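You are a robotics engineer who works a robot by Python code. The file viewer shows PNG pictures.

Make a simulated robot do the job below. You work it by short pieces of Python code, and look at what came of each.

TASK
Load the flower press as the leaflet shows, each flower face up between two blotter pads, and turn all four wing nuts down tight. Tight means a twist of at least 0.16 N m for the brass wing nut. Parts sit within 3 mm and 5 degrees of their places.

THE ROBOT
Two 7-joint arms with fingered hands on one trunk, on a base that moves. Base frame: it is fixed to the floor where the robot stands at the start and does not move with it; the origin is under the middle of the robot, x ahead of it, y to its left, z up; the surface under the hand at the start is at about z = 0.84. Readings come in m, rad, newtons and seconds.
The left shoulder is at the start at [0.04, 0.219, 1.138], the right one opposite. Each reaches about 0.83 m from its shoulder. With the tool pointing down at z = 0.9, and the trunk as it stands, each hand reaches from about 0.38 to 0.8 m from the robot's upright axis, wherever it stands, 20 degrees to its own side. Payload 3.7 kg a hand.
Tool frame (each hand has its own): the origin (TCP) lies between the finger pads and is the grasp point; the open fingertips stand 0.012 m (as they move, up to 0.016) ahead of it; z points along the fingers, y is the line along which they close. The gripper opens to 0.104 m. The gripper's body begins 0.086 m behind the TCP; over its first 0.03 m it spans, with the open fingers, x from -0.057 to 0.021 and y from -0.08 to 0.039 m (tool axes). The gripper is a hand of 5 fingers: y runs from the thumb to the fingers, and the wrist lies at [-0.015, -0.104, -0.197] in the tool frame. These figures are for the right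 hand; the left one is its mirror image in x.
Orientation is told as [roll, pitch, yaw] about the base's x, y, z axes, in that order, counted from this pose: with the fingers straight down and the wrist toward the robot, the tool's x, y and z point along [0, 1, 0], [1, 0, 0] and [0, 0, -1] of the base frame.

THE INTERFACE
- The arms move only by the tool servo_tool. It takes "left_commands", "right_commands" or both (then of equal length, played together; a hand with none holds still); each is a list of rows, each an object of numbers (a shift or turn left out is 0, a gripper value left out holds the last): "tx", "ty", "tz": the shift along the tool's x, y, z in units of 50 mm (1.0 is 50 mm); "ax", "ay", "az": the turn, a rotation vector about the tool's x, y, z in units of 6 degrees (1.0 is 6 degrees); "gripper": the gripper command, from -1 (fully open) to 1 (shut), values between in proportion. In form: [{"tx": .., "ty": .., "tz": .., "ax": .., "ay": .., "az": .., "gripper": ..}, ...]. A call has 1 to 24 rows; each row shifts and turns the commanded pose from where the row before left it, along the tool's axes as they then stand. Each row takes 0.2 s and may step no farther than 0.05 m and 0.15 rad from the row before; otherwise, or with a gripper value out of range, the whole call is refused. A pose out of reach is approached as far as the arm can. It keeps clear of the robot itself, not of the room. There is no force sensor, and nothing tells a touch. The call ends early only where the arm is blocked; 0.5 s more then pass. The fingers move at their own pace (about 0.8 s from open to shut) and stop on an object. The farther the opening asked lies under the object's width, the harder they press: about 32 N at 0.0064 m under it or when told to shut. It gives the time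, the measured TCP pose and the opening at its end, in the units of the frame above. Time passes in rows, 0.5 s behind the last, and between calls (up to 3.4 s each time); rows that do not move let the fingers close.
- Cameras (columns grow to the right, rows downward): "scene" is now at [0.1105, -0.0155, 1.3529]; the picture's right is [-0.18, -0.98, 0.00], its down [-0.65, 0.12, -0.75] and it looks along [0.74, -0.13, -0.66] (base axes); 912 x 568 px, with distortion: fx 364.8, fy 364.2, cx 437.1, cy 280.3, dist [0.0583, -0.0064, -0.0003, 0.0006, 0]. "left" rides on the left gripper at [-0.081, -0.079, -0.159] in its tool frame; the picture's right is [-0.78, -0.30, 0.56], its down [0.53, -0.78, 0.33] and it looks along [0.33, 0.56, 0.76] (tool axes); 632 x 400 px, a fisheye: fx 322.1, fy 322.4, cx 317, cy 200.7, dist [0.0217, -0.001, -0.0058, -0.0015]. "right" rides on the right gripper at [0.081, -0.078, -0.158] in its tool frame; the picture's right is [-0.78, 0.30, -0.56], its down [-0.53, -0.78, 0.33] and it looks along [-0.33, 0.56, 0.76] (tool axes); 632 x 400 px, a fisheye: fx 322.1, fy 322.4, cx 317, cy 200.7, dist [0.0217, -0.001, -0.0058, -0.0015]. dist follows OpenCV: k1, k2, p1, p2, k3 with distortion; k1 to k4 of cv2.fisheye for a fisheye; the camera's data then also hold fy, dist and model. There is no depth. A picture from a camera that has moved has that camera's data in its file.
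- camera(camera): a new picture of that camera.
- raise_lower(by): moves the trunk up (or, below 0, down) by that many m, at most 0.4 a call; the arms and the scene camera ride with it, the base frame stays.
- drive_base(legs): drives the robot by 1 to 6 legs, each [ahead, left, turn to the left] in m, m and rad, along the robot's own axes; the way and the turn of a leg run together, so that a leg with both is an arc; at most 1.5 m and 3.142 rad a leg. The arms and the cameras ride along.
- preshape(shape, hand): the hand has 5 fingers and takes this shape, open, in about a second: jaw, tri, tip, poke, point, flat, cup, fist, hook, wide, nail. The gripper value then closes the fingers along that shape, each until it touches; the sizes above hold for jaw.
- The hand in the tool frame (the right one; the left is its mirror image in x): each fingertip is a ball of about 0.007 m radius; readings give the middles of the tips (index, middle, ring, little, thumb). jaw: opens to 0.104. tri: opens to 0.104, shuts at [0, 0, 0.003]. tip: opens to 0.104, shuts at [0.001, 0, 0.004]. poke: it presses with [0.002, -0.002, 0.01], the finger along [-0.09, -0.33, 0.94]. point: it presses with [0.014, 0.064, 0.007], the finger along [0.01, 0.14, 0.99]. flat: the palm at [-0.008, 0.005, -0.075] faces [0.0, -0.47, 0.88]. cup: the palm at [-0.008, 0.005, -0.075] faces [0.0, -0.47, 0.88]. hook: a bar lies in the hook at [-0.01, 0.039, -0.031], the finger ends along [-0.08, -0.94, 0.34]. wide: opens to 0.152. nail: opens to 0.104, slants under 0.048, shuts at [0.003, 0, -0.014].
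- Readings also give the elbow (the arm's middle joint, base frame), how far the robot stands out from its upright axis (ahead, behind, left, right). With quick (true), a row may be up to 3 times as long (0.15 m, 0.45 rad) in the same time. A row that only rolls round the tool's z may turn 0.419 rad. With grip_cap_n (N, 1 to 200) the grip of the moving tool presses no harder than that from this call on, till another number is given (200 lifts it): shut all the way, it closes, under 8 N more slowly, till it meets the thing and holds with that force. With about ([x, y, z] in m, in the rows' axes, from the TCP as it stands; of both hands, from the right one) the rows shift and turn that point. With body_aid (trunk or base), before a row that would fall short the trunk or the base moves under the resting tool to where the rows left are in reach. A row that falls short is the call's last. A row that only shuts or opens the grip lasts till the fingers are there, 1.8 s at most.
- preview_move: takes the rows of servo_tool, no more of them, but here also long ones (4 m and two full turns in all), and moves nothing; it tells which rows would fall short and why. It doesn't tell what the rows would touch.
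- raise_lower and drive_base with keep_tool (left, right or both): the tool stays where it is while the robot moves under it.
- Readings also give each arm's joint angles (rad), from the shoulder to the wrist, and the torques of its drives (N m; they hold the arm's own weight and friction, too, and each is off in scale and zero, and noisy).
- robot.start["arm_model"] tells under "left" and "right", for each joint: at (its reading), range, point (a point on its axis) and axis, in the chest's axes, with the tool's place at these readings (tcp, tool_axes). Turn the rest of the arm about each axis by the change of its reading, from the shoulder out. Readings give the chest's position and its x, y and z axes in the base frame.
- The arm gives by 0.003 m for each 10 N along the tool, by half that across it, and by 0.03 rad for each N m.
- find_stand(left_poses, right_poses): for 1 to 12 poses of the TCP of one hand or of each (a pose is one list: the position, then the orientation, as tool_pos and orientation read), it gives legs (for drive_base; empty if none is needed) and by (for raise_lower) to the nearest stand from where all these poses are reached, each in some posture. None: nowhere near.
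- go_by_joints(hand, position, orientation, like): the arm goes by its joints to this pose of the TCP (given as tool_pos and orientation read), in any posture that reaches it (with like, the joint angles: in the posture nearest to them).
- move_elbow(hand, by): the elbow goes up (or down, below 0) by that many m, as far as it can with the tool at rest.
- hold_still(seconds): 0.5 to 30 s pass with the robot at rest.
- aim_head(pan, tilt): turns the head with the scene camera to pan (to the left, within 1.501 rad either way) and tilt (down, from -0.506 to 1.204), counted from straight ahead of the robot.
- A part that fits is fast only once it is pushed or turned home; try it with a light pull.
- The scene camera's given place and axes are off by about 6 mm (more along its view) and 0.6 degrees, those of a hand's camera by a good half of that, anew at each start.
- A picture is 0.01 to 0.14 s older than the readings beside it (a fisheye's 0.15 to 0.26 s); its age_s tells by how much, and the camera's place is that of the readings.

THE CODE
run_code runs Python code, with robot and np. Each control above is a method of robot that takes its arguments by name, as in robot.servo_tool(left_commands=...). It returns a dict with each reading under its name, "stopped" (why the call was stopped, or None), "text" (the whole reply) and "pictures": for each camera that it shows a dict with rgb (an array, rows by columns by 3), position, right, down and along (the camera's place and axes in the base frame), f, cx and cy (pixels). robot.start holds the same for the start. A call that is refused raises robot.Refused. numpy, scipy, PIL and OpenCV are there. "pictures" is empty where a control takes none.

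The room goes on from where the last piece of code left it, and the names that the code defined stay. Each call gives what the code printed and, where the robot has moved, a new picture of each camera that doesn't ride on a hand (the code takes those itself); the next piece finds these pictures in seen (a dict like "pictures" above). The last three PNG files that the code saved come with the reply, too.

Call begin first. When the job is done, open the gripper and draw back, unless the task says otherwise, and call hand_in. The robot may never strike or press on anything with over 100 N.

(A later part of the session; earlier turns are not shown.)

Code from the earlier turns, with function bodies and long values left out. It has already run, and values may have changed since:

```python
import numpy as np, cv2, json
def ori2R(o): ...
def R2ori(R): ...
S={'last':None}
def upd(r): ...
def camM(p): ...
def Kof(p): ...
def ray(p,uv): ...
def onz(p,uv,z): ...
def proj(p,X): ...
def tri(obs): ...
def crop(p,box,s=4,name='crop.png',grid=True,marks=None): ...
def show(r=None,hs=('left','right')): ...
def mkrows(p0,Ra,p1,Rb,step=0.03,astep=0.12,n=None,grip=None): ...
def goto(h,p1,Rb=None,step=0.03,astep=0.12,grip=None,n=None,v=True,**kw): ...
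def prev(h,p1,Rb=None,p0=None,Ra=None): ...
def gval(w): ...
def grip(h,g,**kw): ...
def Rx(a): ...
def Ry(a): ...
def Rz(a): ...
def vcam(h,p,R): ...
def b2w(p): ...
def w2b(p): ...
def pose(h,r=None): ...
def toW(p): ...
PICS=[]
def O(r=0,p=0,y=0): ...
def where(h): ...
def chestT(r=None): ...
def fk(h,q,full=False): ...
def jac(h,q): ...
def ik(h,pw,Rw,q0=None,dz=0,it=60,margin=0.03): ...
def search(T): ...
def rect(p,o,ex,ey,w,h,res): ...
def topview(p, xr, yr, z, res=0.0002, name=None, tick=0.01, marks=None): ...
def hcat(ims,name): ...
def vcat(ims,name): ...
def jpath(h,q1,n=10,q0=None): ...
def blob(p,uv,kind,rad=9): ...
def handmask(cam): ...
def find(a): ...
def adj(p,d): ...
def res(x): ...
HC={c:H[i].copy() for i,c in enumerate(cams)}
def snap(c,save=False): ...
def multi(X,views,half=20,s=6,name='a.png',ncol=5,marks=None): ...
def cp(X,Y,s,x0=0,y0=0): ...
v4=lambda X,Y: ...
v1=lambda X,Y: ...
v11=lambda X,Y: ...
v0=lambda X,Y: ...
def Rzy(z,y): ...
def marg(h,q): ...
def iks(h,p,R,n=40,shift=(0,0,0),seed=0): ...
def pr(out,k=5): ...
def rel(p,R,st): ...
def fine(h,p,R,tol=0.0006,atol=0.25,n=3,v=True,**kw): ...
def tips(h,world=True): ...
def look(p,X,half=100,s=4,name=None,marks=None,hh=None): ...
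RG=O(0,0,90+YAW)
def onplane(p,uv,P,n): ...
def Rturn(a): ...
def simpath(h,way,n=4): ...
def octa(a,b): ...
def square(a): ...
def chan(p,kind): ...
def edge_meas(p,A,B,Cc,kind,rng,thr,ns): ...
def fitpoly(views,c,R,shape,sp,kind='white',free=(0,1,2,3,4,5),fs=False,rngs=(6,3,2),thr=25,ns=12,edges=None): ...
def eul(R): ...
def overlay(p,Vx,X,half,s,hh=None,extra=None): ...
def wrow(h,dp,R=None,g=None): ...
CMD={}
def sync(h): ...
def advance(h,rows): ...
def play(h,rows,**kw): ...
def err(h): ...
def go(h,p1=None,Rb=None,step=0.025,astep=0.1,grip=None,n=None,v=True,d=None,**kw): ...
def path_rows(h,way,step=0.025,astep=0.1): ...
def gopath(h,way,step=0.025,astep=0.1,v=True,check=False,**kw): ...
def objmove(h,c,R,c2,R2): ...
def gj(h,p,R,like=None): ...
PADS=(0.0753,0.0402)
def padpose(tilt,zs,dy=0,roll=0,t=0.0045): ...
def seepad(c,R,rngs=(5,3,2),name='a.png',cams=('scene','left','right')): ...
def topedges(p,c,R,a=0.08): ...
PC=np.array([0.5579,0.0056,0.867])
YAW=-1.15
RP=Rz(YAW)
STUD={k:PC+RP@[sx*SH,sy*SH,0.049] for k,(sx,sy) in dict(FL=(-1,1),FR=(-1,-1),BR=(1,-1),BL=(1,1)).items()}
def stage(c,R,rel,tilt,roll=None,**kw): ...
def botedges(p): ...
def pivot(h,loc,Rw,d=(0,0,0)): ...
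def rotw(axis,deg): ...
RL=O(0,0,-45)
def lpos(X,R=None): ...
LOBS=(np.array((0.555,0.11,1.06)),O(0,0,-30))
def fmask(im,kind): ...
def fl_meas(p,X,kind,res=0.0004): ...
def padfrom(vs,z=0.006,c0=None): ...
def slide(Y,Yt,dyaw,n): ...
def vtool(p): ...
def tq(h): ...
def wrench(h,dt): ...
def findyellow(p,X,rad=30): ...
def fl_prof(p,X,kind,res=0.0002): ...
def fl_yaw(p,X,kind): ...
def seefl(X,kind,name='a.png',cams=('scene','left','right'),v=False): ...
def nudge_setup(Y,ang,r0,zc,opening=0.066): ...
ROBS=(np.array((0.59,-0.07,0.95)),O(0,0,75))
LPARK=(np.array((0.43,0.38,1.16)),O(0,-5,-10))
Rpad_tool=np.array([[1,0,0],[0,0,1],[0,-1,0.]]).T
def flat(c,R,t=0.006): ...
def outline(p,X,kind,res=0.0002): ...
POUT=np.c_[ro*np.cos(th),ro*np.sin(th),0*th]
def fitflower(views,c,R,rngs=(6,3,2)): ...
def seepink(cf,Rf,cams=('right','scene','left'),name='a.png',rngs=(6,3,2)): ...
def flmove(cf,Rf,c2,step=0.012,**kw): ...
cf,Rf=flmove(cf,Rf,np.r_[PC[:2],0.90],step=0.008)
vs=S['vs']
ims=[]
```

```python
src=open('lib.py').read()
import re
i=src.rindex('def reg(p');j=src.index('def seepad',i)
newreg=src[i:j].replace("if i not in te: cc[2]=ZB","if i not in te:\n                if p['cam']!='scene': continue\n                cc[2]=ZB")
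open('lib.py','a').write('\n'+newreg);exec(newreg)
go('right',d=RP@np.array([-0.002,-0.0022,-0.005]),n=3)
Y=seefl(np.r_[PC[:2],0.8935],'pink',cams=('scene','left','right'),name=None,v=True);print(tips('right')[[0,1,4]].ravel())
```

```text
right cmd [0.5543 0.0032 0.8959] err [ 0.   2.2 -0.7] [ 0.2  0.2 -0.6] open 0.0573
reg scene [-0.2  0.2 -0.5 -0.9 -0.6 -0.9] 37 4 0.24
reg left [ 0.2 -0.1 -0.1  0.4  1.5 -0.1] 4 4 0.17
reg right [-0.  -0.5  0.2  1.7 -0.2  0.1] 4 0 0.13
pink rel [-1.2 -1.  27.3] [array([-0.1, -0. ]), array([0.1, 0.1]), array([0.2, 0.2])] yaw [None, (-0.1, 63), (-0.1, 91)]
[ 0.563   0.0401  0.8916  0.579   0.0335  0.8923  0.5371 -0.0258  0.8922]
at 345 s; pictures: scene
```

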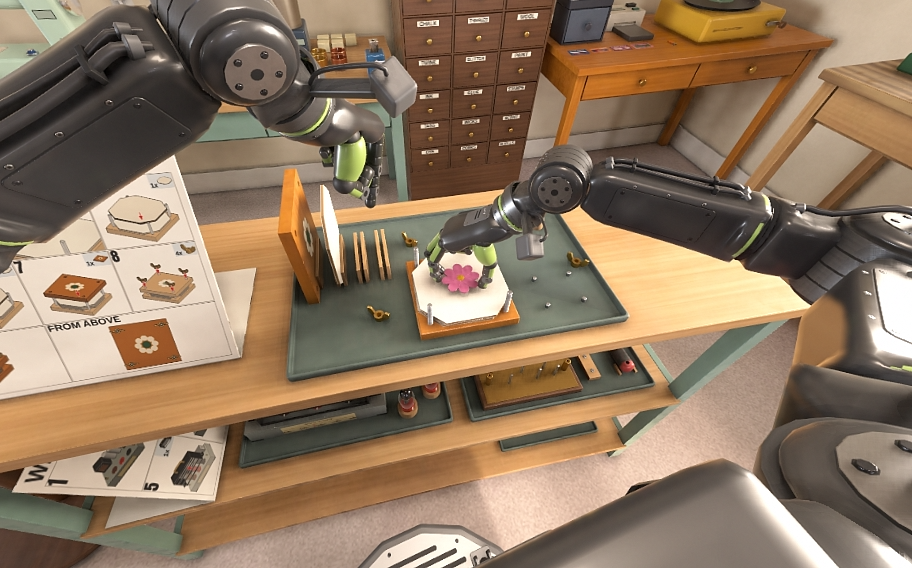

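```python
newreg=newreg.replace("if p['cam']!='scene': continue","if p['cam']=='right': continue");open('lib.py','a').write('\n'+newreg);exec(newreg)
go('right',d=RP@np.array([0.0008,0.0006,-0.0032]),n=2)
Y=seefl(np.r_[PC[:2],0.891],'pink',name=None);print(tips('right')[[0,1,4]].ravel())
play('right',[{'gripper':gval(0.063)},{},{},{}]);print(S['last']['right_opening'])
Y=seefl(np.r_[PC[:2],0.882],'pink');print(tips('right')[[0,1,4]].ravel())
```

```text
right cmd [0.5552 0.0038 0.8927] err [ 0.4  3.3 -0.8] [ 0.2  0.2 -0.6] open 0.0573
pink rel [-0.6  0.2 24.7] [array([ 0.1, -0. ]), array([-0. ,  0.2]), array([0.1, 0. ])] yaw [None, (0.0, 52), (-0.0, 104)]
[ 0.5642  0.0418  0.8883  0.5802  0.0353  0.889   0.5383 -0.024   0.8889]
0.0636
pink rel [ 0.1  0.3 15.3] [array([ 0.1, -0. ]), array([-0. ,  0.2]), array([0., 0.])] yaw [(-0.4, 103), (-0.0, 99), (-0.3, 151)]
[ 0.5662  0.0446  0.8885  0.5815  0.0362  0.8888  0.5377 -0.0275  0.8877]
at 353 s; pictures: scene, a.png
```

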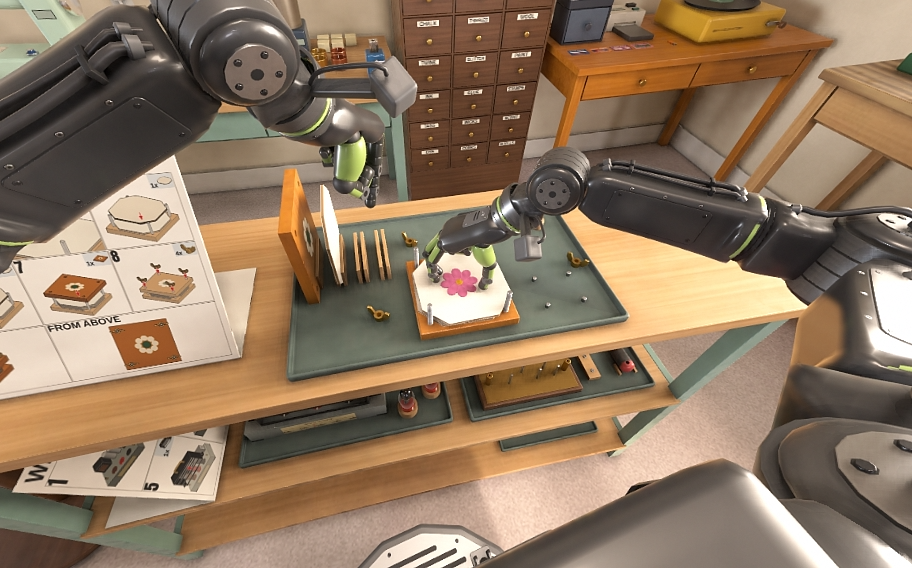

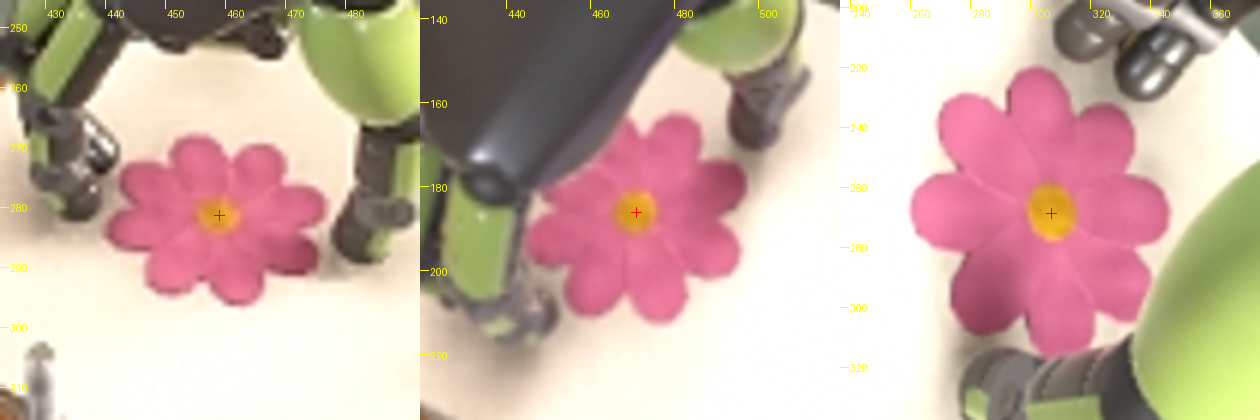

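```python
go('right',d=(0,0,0.015),step=0.005,v=False);go('right',d=(0,0,0.04),step=0.012,v=False);go('right',ROBS[0]+[0,0,0.01],ROBS[1])
Y=seefl(np.r_[PC[:2],0.882],'pink',name=None);cpad,Rpad=padfrom(S['vs'],0.013)
hcat([topview(p,(0.47,0.65),(-0.085,0.095),0.880,0.0003) for p in S['vs'][1:]],'b.png')
gopath('left',[((0.50,0.2,1.13),O(0,0,-20)),LPARK],step=0.04)
go('right',(0.62,-0.04,1.07),RG)
upd(robot.preshape(shape='jaw',hand='right'))
G=np.array([0.662,0.1997,0.997])
gopath('right',[(G+[0,0,0.07],RG,gval(0.018)),(G+[0,0,0.024],RG)],check=True,grip_cap_n=15)
robot.hold_still(seconds=0.5)
ps=reg(snap('scene'));pr_=snap('right');print(tips('right').round(4))
mk=[(0.631,0.2003,1.001),(0.711,0.1987,1.001)]
hcat([look(ps,(0.66,0.2,1.0),50,6,marks=mk),look(pr_,G,75,4,marks=mk)],'a.png')
```

```text
right cmd [ 0.59 -0.07  0.96] err [ 0.   1.5 -2.4] [ 0.4  0.3 -0.5] open 0.064
pink rel [ 0.7  0.3 14.5] [array([ 0. , -0.1]), array([-0.2,  0. ]), array([-0.4, -0. ])] yaw [(0.2, 180), (0.1, 180), (-0.1, 180)]
pad [-0.9 -2.9 13. ] 2.03 ([94, 94, 94], 0.22)
left cmd [0.43 0.38 1.16] err [ 1.7  0.1 -2.5] [-0.3  0.2 -0.2] open 0.0
right cmd [ 0.62 -0.04  1.07] err [0.1 1.6 0.3] [-0.1  0.3 -0.4] open 0.064
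right cmd [0.662  0.1997 1.021 ] err [ 4.1  2.2 -2.4] [-0.1  0.3 -0.5] open 0.0172
[[0.6607 0.2176 1.0143]
 [0.6773 0.2183 1.015 ]
 [0.6939 0.217  1.0183]
 [0.7095 0.2205 1.0296]
 [0.6667 0.1852 1.0157]]
at 366 s; pictures: scene, b.png, a.png
```

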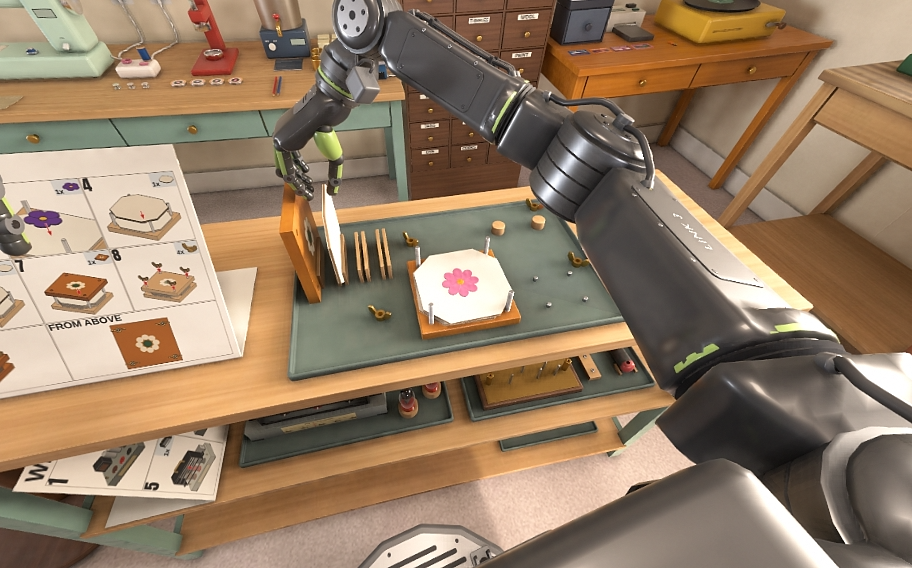

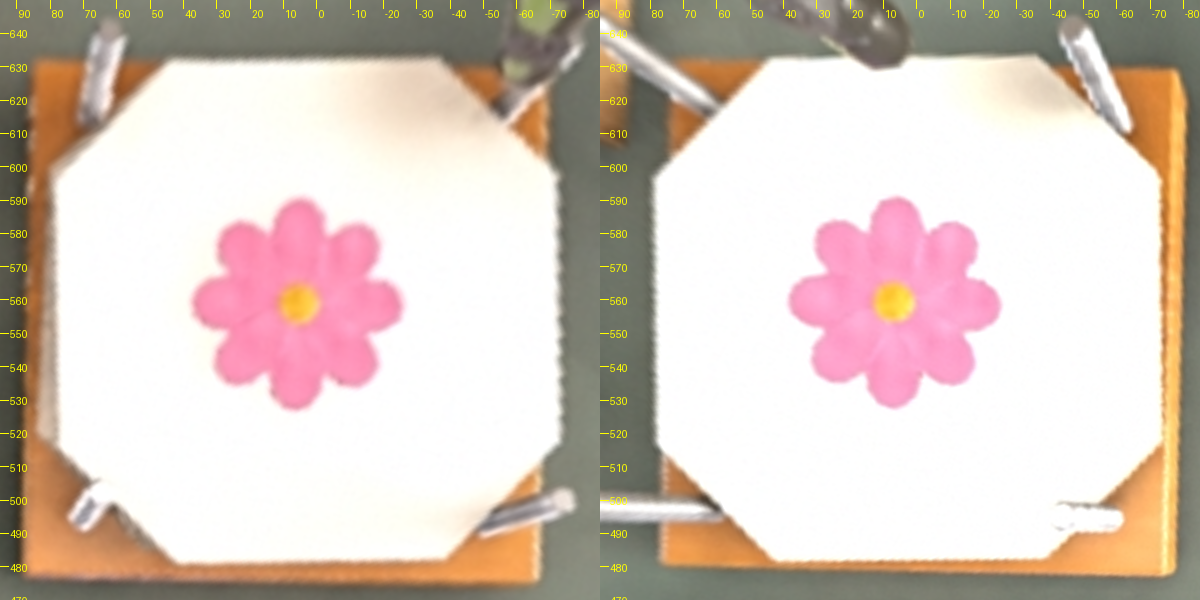

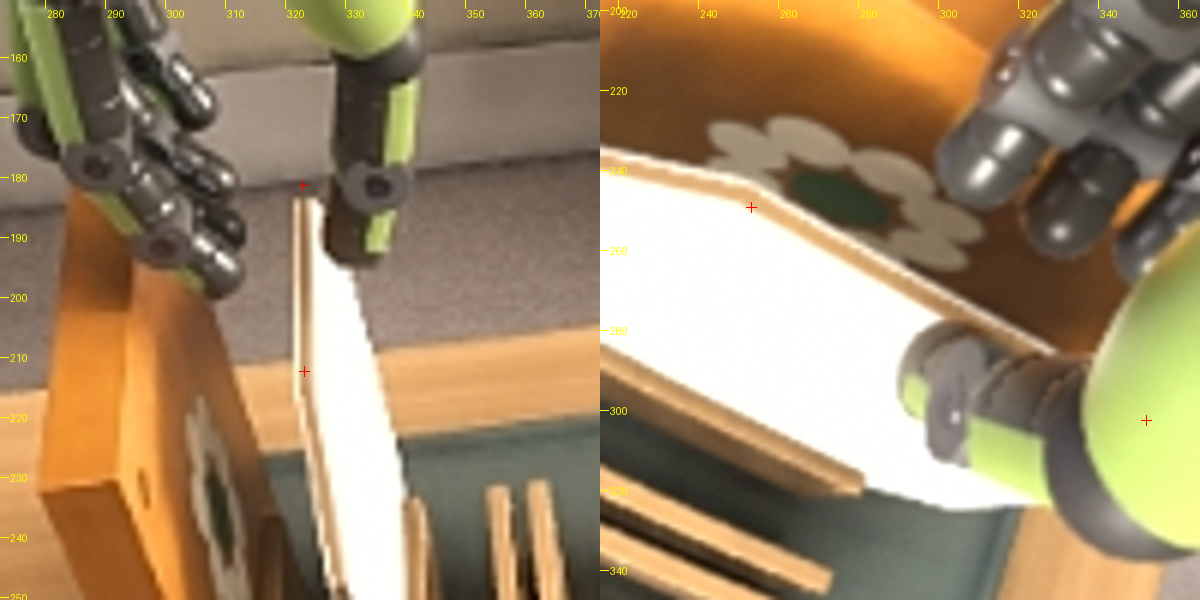

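```python
sc=[p for p in PICS if p['cam']=='scene'][-16:]
for p in sc:
    q=reg(p);c_,R_,_,info=fitpoly([q],PC+RP@[0,-0.002,0.013],RP@Rz(1),octa,PADS,rngs=(3,2),free=(0,1,5))
    print(p['id'],(RP.T@(c_-PC)*1000).round(1),eul(RP.T@R_)[2],info)
```

```text
255 [-0.5 -2.6 13. ] 1.25 ([93], 0.22)
258 [-0.5 -2.6 13. ] 1.24 ([94], 0.23)
261 [-0.5 -2.6 13. ] 1.28 ([95], 0.23)
264 [-0.4 -1.8 13. ] 1.09 ([95], 0.24)
267 [-0.4 -1.  13. ] 0.53 ([96], 0.23)
274 [-0.2 -1.1 13. ] 0.53 ([94], 0.17)
276 [-0.2 -1.1 13. ] 0.5 ([94], 0.18)
278 [-0.1 -1.1 13. ] 0.54 ([96], 0.17)
280 [-0.1 -1.1 13. ] 0.58 ([96], 0.16)
282 [-0. -1. 13.] 0.62 ([75], 0.21)
285 [-0.  -1.1 13. ] 0.65 ([81], 0.19)
287 [-0.1 -1.1 13. ] 0.51 ([76], 0.2)
290 [-0.1 -1.4 13. ] 0.98 ([72], 0.25)
293 [-0.9 -2.8 13. ] 1.81 ([75], 0.27)
296 [-1.1 -2.8 13. ] 2.08 ([94], 0.19)
299 [-1.2 -2.7 13. ] 2.07 ([94], 0.2)
at 366 s; pictures: none, as the robot has not moved
```

```python
go('right',d=(0,0,0.05));go('right',(0.60,-0.04,1.06),O(0,0,75))
upd(robot.preshape(shape='tri',hand='right'))
RS=O(0,0,64)@Rx(3)
go('right',(0.575,-0.03,0.97),RS,grip=gval(0.066))
gopath('left',[((0.50,0.22,1.13),O(0,0,-20)),(LOBS[0]+[0,0.02,0.01],LOBS[1])],step=0.04)
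Y=seefl(np.r_[PC[:2],0.882],'pink',name=None);cpad,Rpad=padfrom(S['vs'],0.013)
T=tips('right',False);fm=T[:2].mean(0);print(T[[0,1,4]])
dv=-RS[:,1].copy();dv[2]=0;dv/=np.linalg.norm(dv)
X=np.r_[Y[:2],0.8925]-dv*0.038
go('right',X-RS@fm+[0,0,0.03],step=0.015);go('right',X-RS@fm+[0,0,0.003],step=0.008)
zs=[]
for i in range(3):
    go('right',d=(0,0,-0.001),n=1,v=False);zs.append(tips('right')[:2,2].mean()-CMD['right'][0][2])
print(np.array(zs)*1000,tips('right')[[0,1,4]].ravel())
Y=seefl(Y,'pink');cpad,Rpad=padfrom(S['vs'],0.013)
```

```text
right cmd [0.662  0.1997 1.071 ] err [ 4.8  1.1 -1.2] [-0.1  0.3 -0.5] open 0.0172
right cmd [ 0.6  -0.04  1.06] err [-0.8  1.8  0.1] [ 0.3  0.3 -0.1] open 0.0172
right cmd [ 0.575 -0.03   0.97 ] err [-1.   2.4 -2.2] [ 0.2  0.  -0.3] open 0.0573
left cmd [0.555 0.13  1.07 ] err [-0.3 -1.5 -0.1] [0.2 0.  0.1] open 0.0
pink rel [ 0.4  0.2 14.6] [array([ 0.1, -0. ]), array([-0.2,  0.1]), array([-0.2, -0. ])] yaw [(0.1, 176), (-0.0, 180), (-0.1, 180)]
pad [-1.1 -2.8 13.1] 2.02 ([94, 92, 90], 0.22)
[[ 0.0087  0.0397  0.004 ]
 [-0.0084  0.0402  0.0043]
 [ 0.0002 -0.0408  0.0027]]
right cmd [0.5578 0.0042 0.9287] err [-1.6  1.2  0.4] [ 0.2  0.1 -0.3] open 0.0655
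right cmd [0.5578 0.0042 0.9017] err [0.6 1.7 0.8] [ 0.2  0.1 -0.3] open 0.0655
[-5.9761 -6.7761 -4.8761] [ 0.5671  0.0468  0.894   0.5826  0.0396  0.8937  0.5391 -0.029   0.8993]
pink rel [ 0.2  0.2 15. ] [array([ 0.1, -0.1]), array([-0.1,  0.2]), array([-0. ,  0.1])] yaw [(-0.3, 124), (-0.0, 125), (-0.1, 167)]
pad [-0.9 -2.8 12.9] 1.96 ([77, 57, 68], 0.23)
at 381 s; pictures: scene, a.png
```

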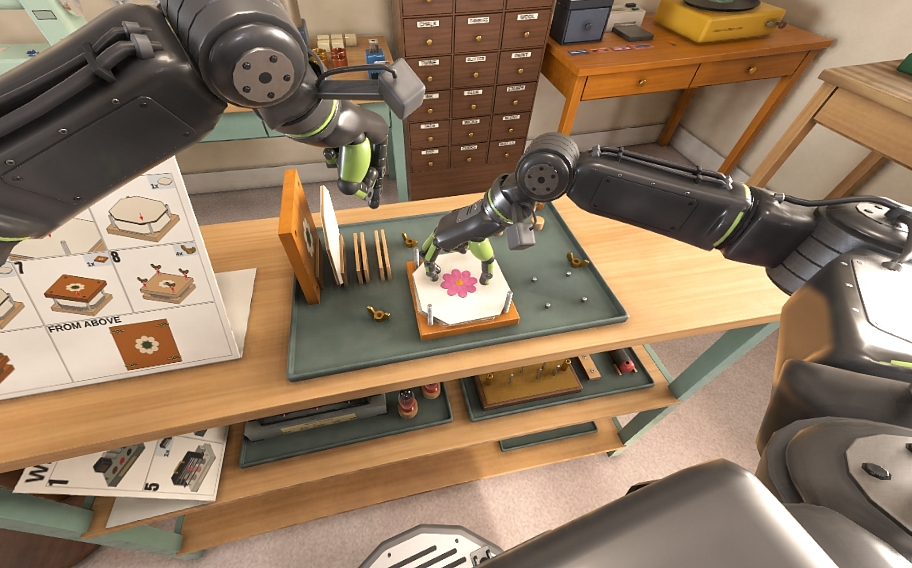

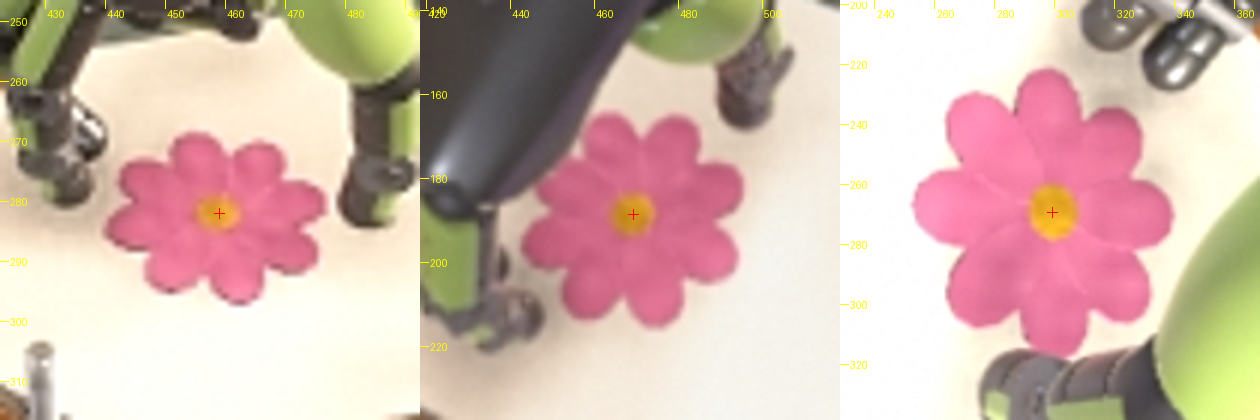

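```python
go('right',d=(0,0,-0.0035),n=3,v=False)
for i in range(12):
    go('right',d=dv*(0.0015 if i<2 else 0.0009),n=1,v=False)
    Y=seefl(np.r_[Y[:2],0.882],'pink',name=None);cpad,Rpad=padfrom(S['vs'][:2],0.013);T=tips('right');print('    ',T[:2].mean(0),np.linalg.norm((T[:2].mean(0)-Y)[:2]).round(4))
    if (RP.T@(Y-cpad))[1]<1.2e-3: break
```

```text
pink rel [ 0.1  0.3 15.2] [array([ 0.1, -0.1]), array([-0.1,  0.2]), array([-0.2,  0.1])] yaw [(-0.3, 105), (-0.1, 117), (-0.0, 167)]
pad [-1.  -3.1 12.7] 2.16 ([76, 56], 0.16)
     [0.5746 0.0424 0.8883] 0.0401
pink rel [ 0.1  0.2 15. ] [array([ 0.1, -0. ]), array([-0. ,  0.2]), array([0.2, 0.1])] yaw [(-0.3, 114), (-0.0, 115), (-0.1, 173)]
pad [-1.  -3.1 12.7] 2.16 ([75, 58], 0.14)
     [0.5755 0.0409 0.8903] 0.0392
pink rel [ 0.1  0.3 15.1] [array([ 0.1, -0.1]), array([-0.1,  0.2]), array([0. , 0.1])] yaw [(-0.3, 111), (0.0, 112), (-0.1, 167)]
pad [-1.  -3.1 12.6] 2.21 ([76, 59], 0.15)
     [0.5737 0.0389 0.8885] 0.0366
pink rel [ 0.1  0.1 14.8] [array([0.1, 0. ]), array([-0. ,  0.2]), array([0.3, 0. ])] yaw [(-0.4, 107), (-0.0, 109), (-0.2, 170)]
pad [-1.  -3.1 12.7] 2.19 ([74, 60], 0.15)
     [0.5742 0.0387 0.889 ] 0.0367
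pink rel [ 0.1  0.2 15.2] [array([ 0.1, -0.1]), array([-0. ,  0.2]), array([-0.1,  0.1])] yaw [(-0.5, 107), (-0.2, 105), (0.0, 165)]
pad [-1.  -3.1 12.7] 2.16 ([75, 62], 0.16)
     [0.5734 0.0377 0.8893] 0.0355
pink rel [ 0.3  0.1 14.5] [array([0.1, 0.1]), array([-0. ,  0.2]), array([ 0.4, -0.1])] yaw [(-0.2, 106), (-0.0, 112), (-0.1, 165)]
pad [-1.  -3.1 12.7] 2.17 ([76, 62], 0.15)
     [0.5742 0.0366 0.8885] 0.0348
pink rel [ 0.2  0.1 14.9] [array([ 0.1, -0. ]), array([-0.1,  0.1]), array([-0.1, -0.1])] yaw [(-0.5, 109), (-0.2, 105), (0.1, 162)]
pad [-1.  -3.1 12.7] 2.14 ([77, 62], 0.15)
     [0.5728 0.036  0.889 ] 0.0337
pink rel [ 0.2  0.2 14.9] [array([ 0.1, -0. ]), array([-0. ,  0.2]), array([0.1, 0.1])] yaw [(-0.3, 115), (0.0, 115), (-0.0, 158)]
pad [-1.1 -3.1 12.9] 2.11 ([77, 63], 0.16)
     [0.5728 0.0355 0.8888] 0.0332
pink rel [-0.1 -0.4 14.9] [array([ 0.1, -0.1]), array([-0.3, -0. ]), array([-0.6, -0.1])] yaw [(-0.3, 116), (0.2, 107), (0.2, 159)]
pad [-1.  -3.2 12.7] 2.07 ([78, 63], 0.16)
     [0.571  0.0335 0.8883] 0.0313
pink rel [-0.9 -1.4 15.1] [array([ 0.1, -0. ]), array([-0.1,  0.1]), array([-0., -0.])] yaw [(-0.3, 112), (-0.0, 109), (0.2, 158)]
pad [-1.  -3.1 12.8] 2.08 ([76, 64], 0.17)
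     [0.5706 0.0325 0.8889] 0.0314
pink rel [-1.  -1.4 15.3] [array([ 0. , -0.1]), array([-0.1,  0.1]), array([-0.3,  0. ])] yaw [(-0.4, 111), (0.0, 112), (0.2, 159)]
pad [-1.1 -3.1 12.9] 2.07 ([78, 64], 0.17)
     [0.5702 0.0316 0.8886] 0.0304
pink rel [-0.9 -1.4 15.2] [array([ 0.1, -0.1]), array([-0.1,  0. ]), array([-0.4, -0. ])] yaw [(-0.4, 110), (-0.0, 111), (0.3, 159)]
pad [-1.  -3.2 12.7] 2.08 ([79, 64], 0.17)
     [0.5702 0.0315 0.8886] 0.0303
at 394 s; pictures: scene
```

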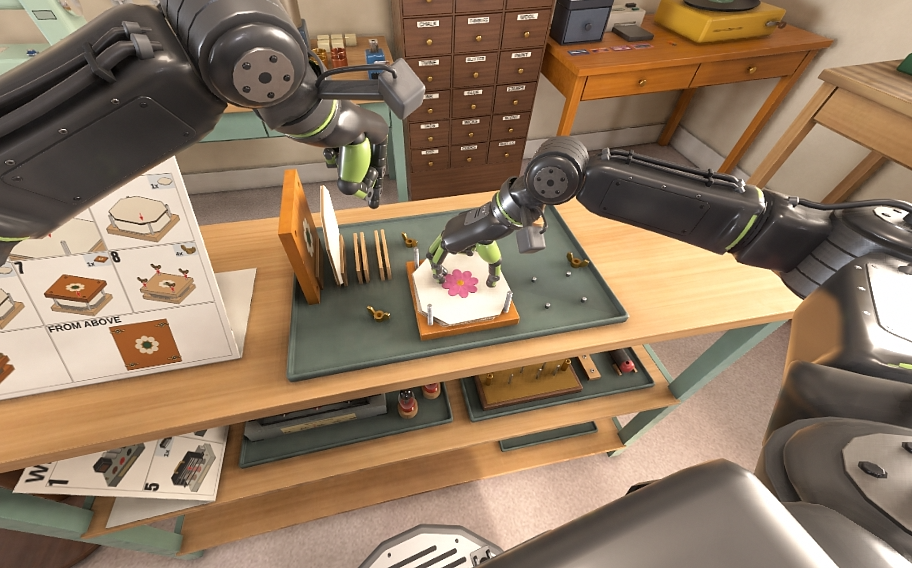

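```python
go('right',d=-dv*0.002+[0,0,0.004],n=2,v=False);go('right',d=(0,0,0.055),step=0.012,v=False)
RS=O(0,0,90+YAW)@Rx(3)
X=np.array([0.5545,-0.0855,0.8785])
gopath('right',[(X-RS@fm+[0,0,0.07],RS),(X-RS@fm+[0,0,0.012],RS),(X-RS@fm,RS)],step=0.012,check=True)
print(tips('right')[[0,1,4]].ravel())
Y=seefl(np.r_[Y[:2],0.882],'pink',name=None);cpad,Rpad=padfrom(S['vs'],0.013)
hcat([look(S['vs'][0],X,40,6),look(S['vs'][2],X,80,3)],'a.png')
```

```text
right cmd [ 0.5539 -0.1252  0.8847] err [0.1 3.4 1.5] [ 0.2  0.4 -0.4] open 0.0655
[ 0.5463 -0.0821  0.8803  0.5634 -0.0821  0.8799  0.5527 -0.1627  0.8855]
pink rel [-0.8 -1.3 15.3] [array([ 0. , -0.2]), array([-0.2,  0.1]), array([-0.6, -0.1])] yaw [(0.0, 166), (0.1, 179), (-0.1, 176)]
pad [-1.2 -2.8 13.7] 2.07 ([90, 90, 72], 0.31)
at 401 s; pictures: scene, a.png
```

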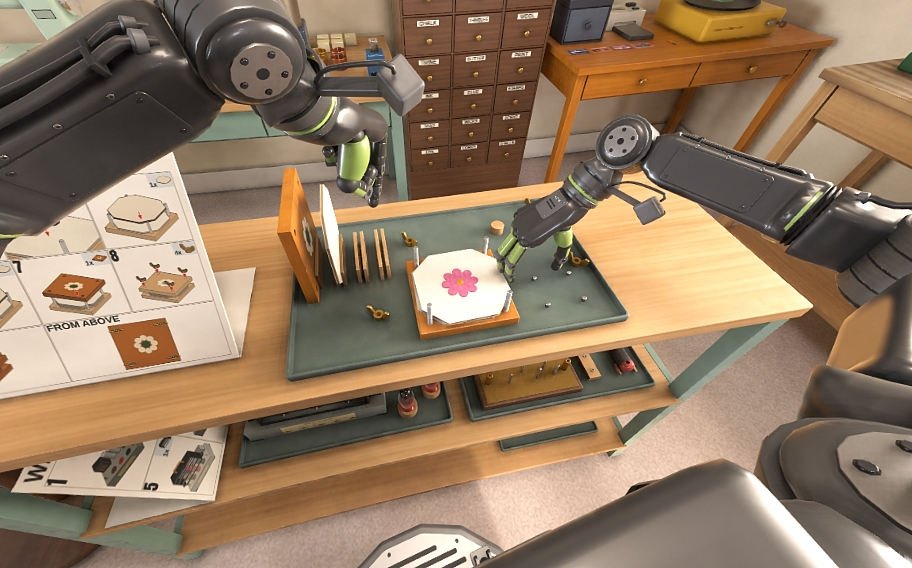

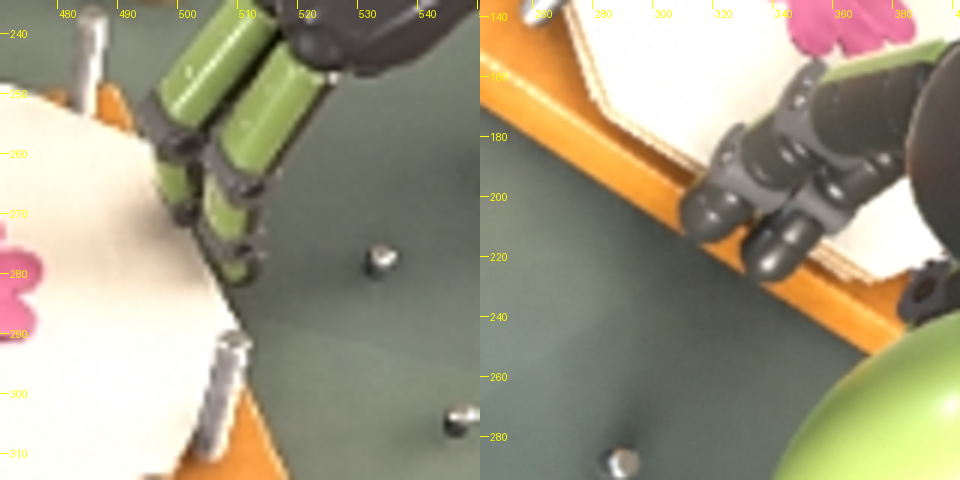

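```python
go('right',d=(0,0,-0.001),n=1,v=False)
for i in range(10):
    go('right',d=RP@np.array([0.0002,0.0007,0]),n=1,v=False)
    Y=seefl(np.r_[Y[:2],0.882],'pink',name=None);cpad,Rpad=padfrom(S['vs'][:2],0.013);print('    ',tips('right')[:2].mean(0))
    if (RP.T@(cpad-PC))[1]>-1.5e-3: break
```

```text
pink rel [-0.9 -0.9 15.5] [array([ 0. , -0.2]), array([-0.2,  0.2]), array([-0.5, -0.1])] yaw [(0.1, 161), (-0.0, 178), (-0.1, 178)]
pad [-0.9 -2.8 12.7] 1.9 ([88, 89], 0.13)
     [ 0.5558 -0.0818  0.8781]
pink rel [-1.6  1.4 15.8] [array([ 0. , -0.3]), array([-0.1,  0.2]), array([-0.6, -0.1])] yaw [(1.1, 169), (1.1, 180), (0.9, 177)]
pad [-1.6 -0.5 12.8] 2.71 ([90, 91], 0.15)
     [ 0.5568 -0.0804  0.8773]
at 403 s; pictures: scene
```

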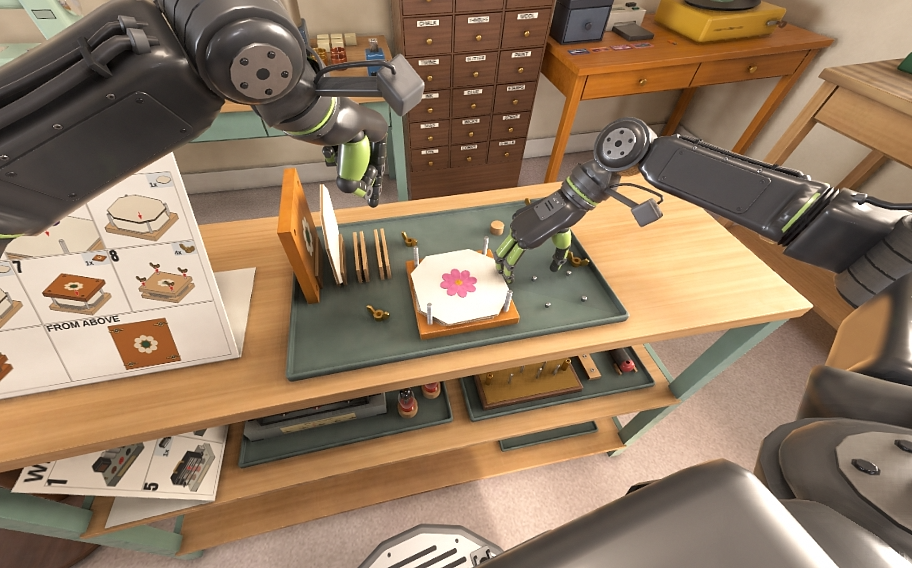

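```python
go('right',d=(0,-0.006,0.002),n=2,v=False);go('right',d=(0,0,0.07),step=0.015,v=False);go('right',(0.61,-0.11,0.96),O(0,0,75))
X=np.array([0.4690,0.0075,0.8795])
gopath('left',[(lpos(X)+[0,0.03,0.13],RL),(lpos(X)+[0,0,0.05],RL),(lpos(X)+[0,0,0.01],RL),(lpos(X),RL)],step=0.015,check=True)
print(tips('left')[0])
def chk(cams=('scene','right','left')):
    global Y,cpad,Rpad
    Y=seefl(np.r_[Y[:2],0.882],'pink',name=None,cams=cams);cpad,Rpad=padfrom(S['vs'][:2],0.013)
chk()
hcat([look(S['vs'][1],X,60,4),look(S['vs'][2],X,80,3)],'a.png')
```

```text
right cmd [ 0.61 -0.11  0.96] err [0.6 3.9 0.6] [ 0.   0.1 -0.1] open 0.0655
left cmd [0.4698 0.0096 0.8829] err [ 2.7 -0.2  0.7] [-0.4  0.3 -0.1] open 0.0
[0.4717 0.0073 0.8802]
pink rel [-1.1  0.6 15. ] None yaw [None, (1.1, 180), None]
pad [-1.1 -0.4 12.6] 2.42 ([55, 74], 0.21)
at 411 s; pictures: scene, a.png
```

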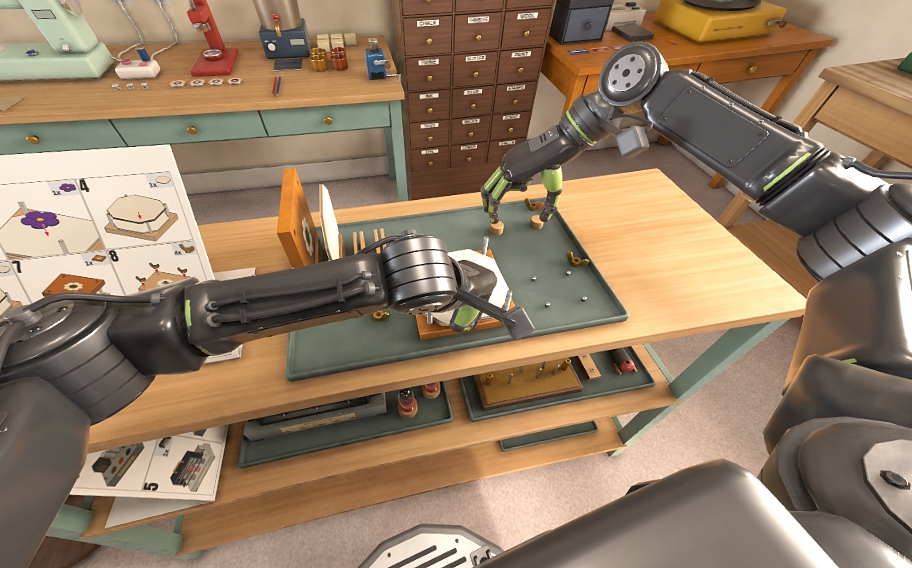

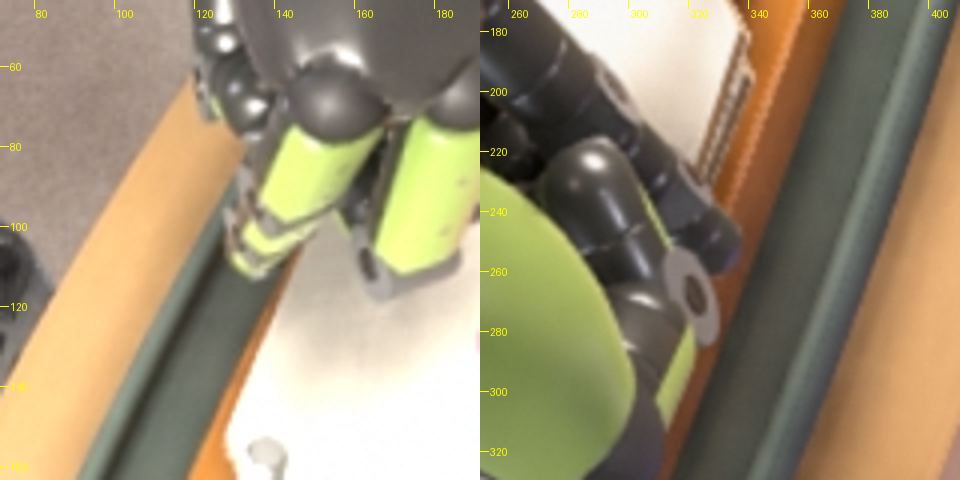

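```python
go('left',d=(0,0,-0.001),n=1,v=False)
for i in range(10):
    go('left',d=(0.0006,0.0006,0),n=1,v=False)
    chk(('scene','right'));print('    ',tips('left')[0])
    if (RP.T@(Y-PC))[0]>-0.2e-3 or eul(RP.T@Rpad)[2]<0.7: break
```

```text
pink rel [-1.2  0.6 15. ] None yaw [None, (1.2, 180)]
pad [-1.  -0.3 12.6] 2.36 ([57, 72], 0.2)
     [0.4697 0.0081 0.8788]
pink rel [-1.3  0.6 15. ] None yaw [None, (1.2, 180)]
pad [-1.2 -0.3 12.6] 2.52 ([55, 72], 0.17)
     [0.473  0.01   0.8793]
pink rel [-1.3  0.6 15. ] None yaw [None, (1.3, 180)]
pad [-1.2 -0.3 12.6] 2.62 ([57, 72], 0.17)
     [0.473  0.0101 0.8791]
pink rel [-1.2  0.5 15. ] None yaw [None, (1.1, 180)]
pad [-1.1 -0.4 12.5] 2.55 ([58, 73], 0.18)
     [0.4732 0.0114 0.88  ]
pink rel [-1.1  0.6 15. ] None yaw [None, (1.2, 180)]
pad [-1.1 -0.3 12.6] 2.46 ([61, 72], 0.18)
     [0.4733 0.0113 0.8801]
pink rel [-0.5  0.8 15. ] None yaw [None, (0.7, 180)]
pad [-0.6 -0.2 12.7] 2.17 ([59, 74], 0.18)
     [0.4737 0.0116 0.879 ]
pink rel [-0.2  0.8 15. ] None yaw [None, (0.4, 180)]
pad [-0.3 -0.1 12.6] 2.0 ([60, 73], 0.15)
     [0.4739 0.0117 0.8789]
at 418 s; pictures: scene
```

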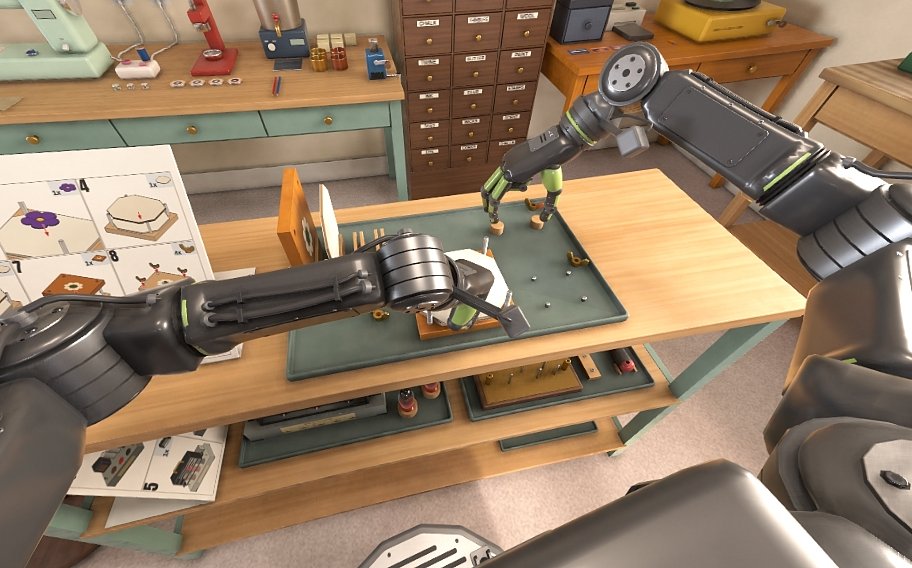

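```python
go('left',d=(-0.005,0,0.002),n=2,v=False);go('left',d=(0,0,0.06),step=0.015,v=False)
X=np.array([0.560,0.0925,0.8795])
gopath('left',[(lpos(X)+[0,0,0.06],RL),(lpos(X)+[0,0,0.01],RL),(lpos(X),RL)],step=0.015,check=True);print(tips('left')[0])
chk(('scene','right'));y0_=(RP.T@(Y-PC))[1]
for i in range(12):
    go('left',d=(0.0005,-0.0006,0),n=1,v=False)
    chk(('scene','right'));print('    ',tips('left')[0])
    if (RP.T@(Y-PC))[1]<y0_-0.6e-3: break
```

```text
left cmd [0.5608 0.0946 0.8829] err [ 1.6 -0.3  0.4] [-0.3  0.4 -0.1] open 0.0
[0.5616 0.0922 0.8799]
pink rel [-0.   1.3 14.3] [array([-0.1, -0.1]), array([-0.2,  0.1])] yaw [(0.5, 176), (0.3, 180)]
pad [-0.2 -0.1 12.6] 2.11 ([85, 91], 0.21)
pink rel [ 0.   1.2 14.2] [array([-0. , -0.1]), array([-0.1,  0.1])] yaw [(0.6, 177), (0.3, 180)]
pad [-0.3 -0.2 12.5] 2.11 ([86, 88], 0.2)
     [0.5601 0.0913 0.8806]
pink rel [ 0.   1.4 14.3] [array([-0.1, -0.1]), array([-0.2,  0.1])] yaw [(0.6, 177), (0.2, 180)]
pad [-0.3 -0.1 12.9] 2.15 ([84, 86], 0.26)
     [0.5606 0.0889 0.8804]
pink rel [ 0.   1.3 14.3] [array([-0. , -0.1]), array([-0.2,  0.1])] yaw [(0.7, 175), (0.3, 180)]
pad [-0.3 -0.1 12.7] 2.12 ([85, 90], 0.2)
     [0.561  0.0887 0.8801]
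pink rel [ 0.   1.3 14.3] [array([-0. , -0.1]), array([-0.2,  0.1])] yaw [(0.7, 177), (0.3, 180)]
pad [-0.3 -0.1 12.6] 2.1 ([82, 90], 0.2)
     [0.5614 0.0904 0.8795]
pink rel [-0.   1.3 14.3] [array([-0. , -0.1]), array([-0.2,  0.1])] yaw [(0.7, 176), (0.2, 180)]
pad [-0.3 -0.1 12.8] 2.16 ([84, 86], 0.24)
     [0.5618 0.0887 0.8786]
pink rel [-0.1  1.  14.4] [array([-0. , -0.1]), array([-0.2,  0.1])] yaw [(0.4, 176), (0.2, 180)]
pad [-0.4 -0.5 12.9] 2.1 ([82, 88], 0.21)
     [0.5623 0.0889 0.8803]
pink rel [-0.   1.1 14.2] [array([-0.1, -0.1]), array([-0.2,  0.1])] yaw [(0.5, 177), (0.2, 180)]
pad [-0.3 -0.4 12.7] 2.1 ([82, 91], 0.21)
     [0.5621 0.0888 0.8804]
pink rel [-0.1  0.3 14.5] [array([-0. , -0.1]), array([-0.2,  0.1])] yaw [(-0.3, 175), (-0.4, 180)]
pad [-0.4 -1.2 12.9] 1.52 ([83, 89], 0.23)
     [0.5663 0.0883 0.8795]
at 432 s; pictures: scene
```

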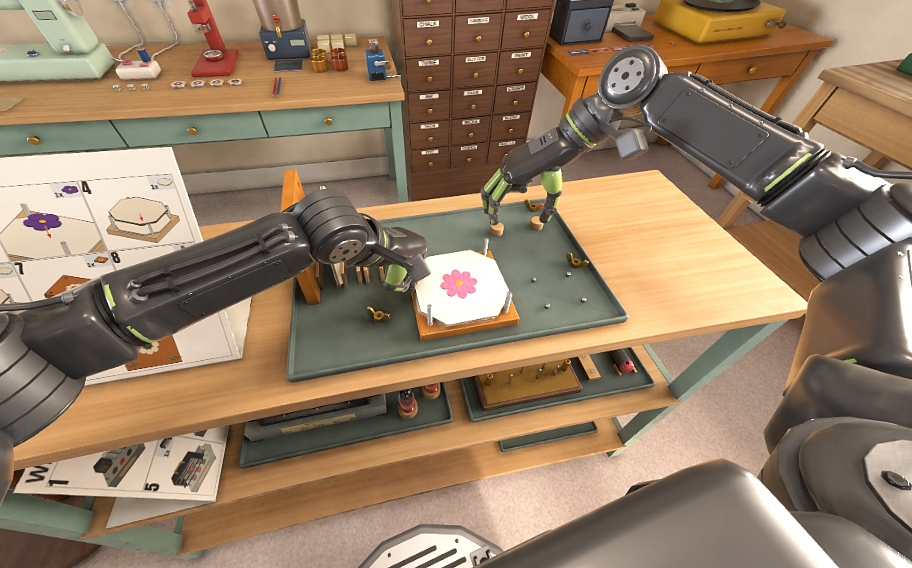

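```python
go('left',d=(0,0.004,0.003),n=1,v=False);go('left',d=(-0.005,0,0.12),step=0.02,v=False);go('left',LOBS[0]+[0,0.02,0.01],LOBS[1])
Y=seefl(np.r_[PC[:2],0.882],'pink',name=None);cpad,Rpad=padfrom(S['vs'],0.013)
BEFORE3=S['vs']
hcat([topview(S['vs'][1],(0.47,0.65),(-0.085,0.095),z,0.0003) for z in (0.873,0.880)],'b.png')
gopath('left',[((0.50,0.2,1.13),O(0,0,-20)),LPARK],step=0.04)
go('right',(0.62,-0.04,1.07),RG)
upd(robot.preshape(shape='jaw',hand='right'))
G=np.array([0.660,0.1995,0.9985])
gopath('right',[(G+[0,0,0.07],RG,gval(0.016)),(G+[0,0,0.024],RG)],check=True,grip_cap_n=15)
robot.hold_still(seconds=0.5)
ps=reg(snap('scene'));pr_=snap('right');print(tips('right').round(4))
hcat([look(ps,(0.66,0.2,1.0),50,6,marks=mk),look(pr_,G,75,4,marks=mk)],'a.png')
```

```text
left cmd [0.555 0.13  1.07 ] err [ 1.4  0.1 -1.3] [-0.2 -0.  -0.1] open 0.0
pink rel [-0.1  0.2 14.2] [array([ 0.1, -0. ]), array([-0.2,  0.1]), array([-0.2, -0. ])] yaw [(-0.1, 180), (-0.1, 180), (-0.4, 180)]
pad [-0.6 -1.4 12.7] 1.56 ([95, 94, 89], 0.19)
left cmd [0.43 0.38 1.16] err [2.9 0.9 2.2] [-0.3  0.1 -0.2] open 0.0
right cmd [ 0.62 -0.04  1.07] err [ 3.4 -0.7 -1.3] [ 0.2  0.2 -0.4] open 0.0655
right cmd [0.66   0.1995 1.0225] err [ 3.6 -1.8  1.3] [ 0.1  0.2 -0.4] open 0.0139
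[[0.6583 0.212  1.0201]
 [0.6754 0.2121 1.02  ]
 [0.6922 0.2126 1.0228]
 [0.7071 0.2141 1.036 ]
 [0.6628 0.1818 1.0208]]
at 446 s; pictures: scene, b.png, a.png
```

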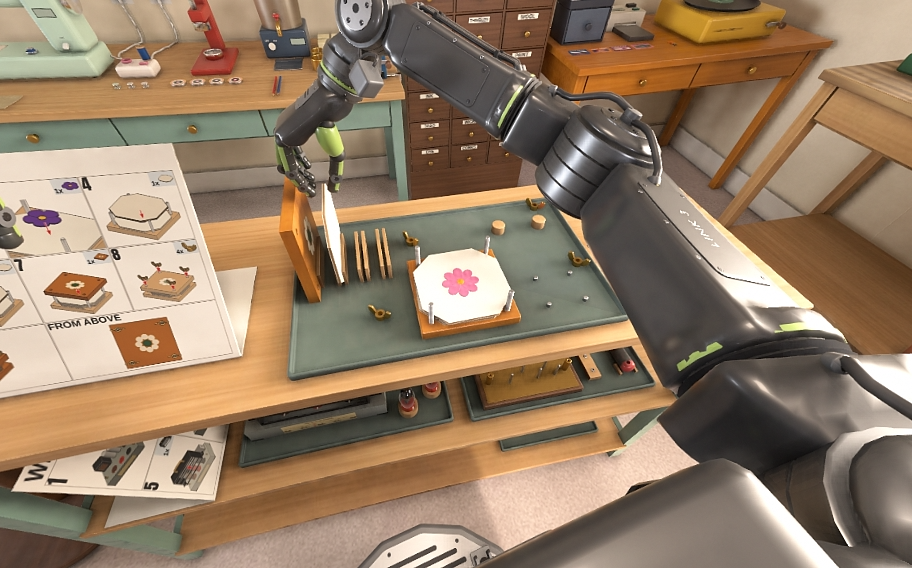

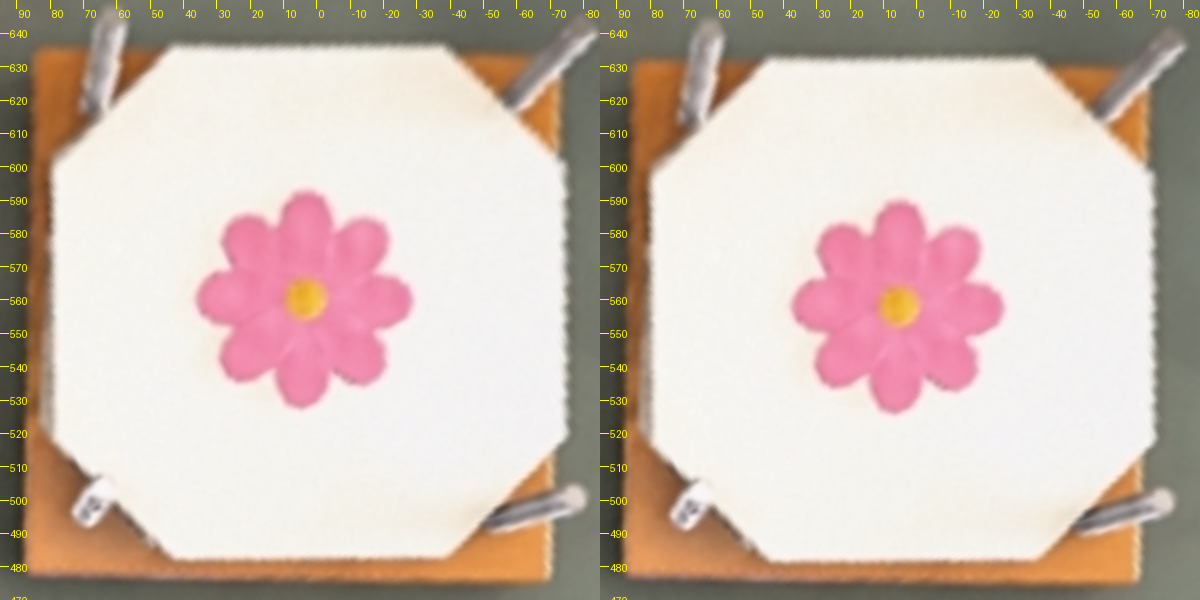

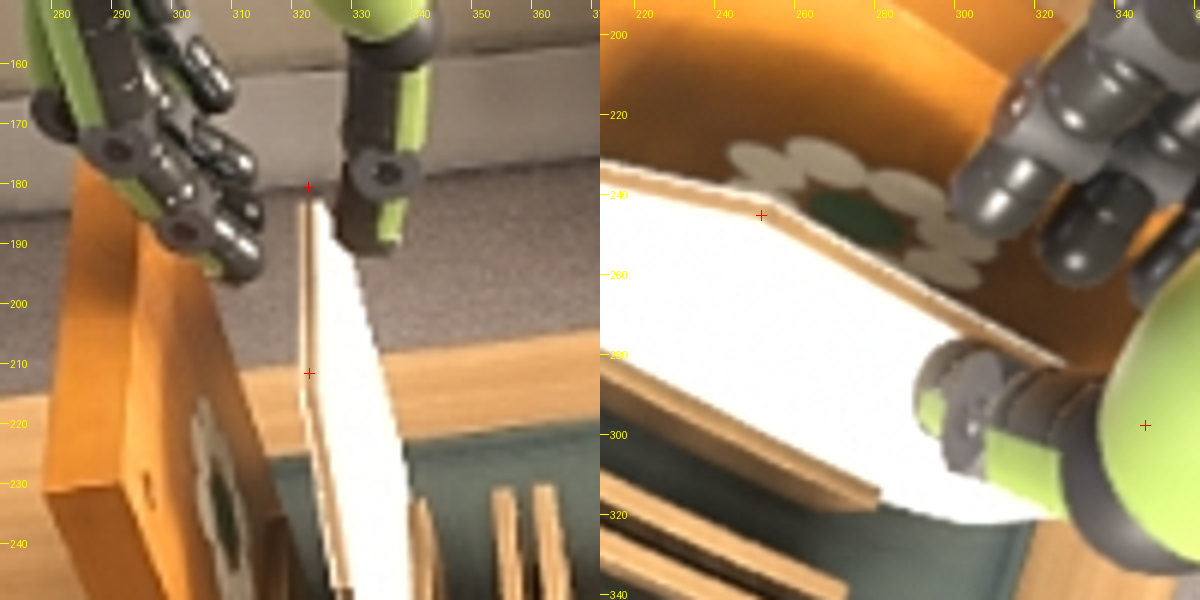

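```python
go('right',G+[-0.001,0.0012,-0.0005],step=0.007)
grip('right',1,grip_cap_n=15);play('right',[{}]);print(tips('right',False).ravel())
go('right',d=(0,0,0.012),step=0.004)
pr_=snap('right');pt,Rt=pose('right')
c,R,_,info=fitpoly([pr_],pt+Rt@np.array([-0.01,-0.005,0.073]),Rt@Rpad_tool,octa,PADS,rngs=(10,6,3,2))
print(Rt.T@(c-pt),eul((Rt@Rpad_tool).T@R),info)
ps=snap('scene')
hcat([look(ps,(0.66,0.2,0.97),75,4),overlay(pr_,c+octa(*PADS)@R.T,c,110,3)],'a.png')
```

```text
right cmd [0.659  0.2007 0.998 ] err [2.5 1.5 0.1] [ 0.1  0.2 -0.4] open 0.0139
right open 0.0
[ 0.0058  0.006   0.004  -0.0103  0.0074  0.0044 -0.0286  0.0072  0.0009 -0.0432  0.0035 -0.0118 -0.0001 -0.0082  0.0026]
right cmd [0.659  0.2007 1.01  ] err [ 2.3  1.  -2.2] [ 0.2  0.2 -0.3] open 0.0
[-0.0091 -0.0027  0.072 ] [ 0.75  0.4  -0.1 ] ([58], 0.14)
at 450 s; pictures: scene, a.png
```

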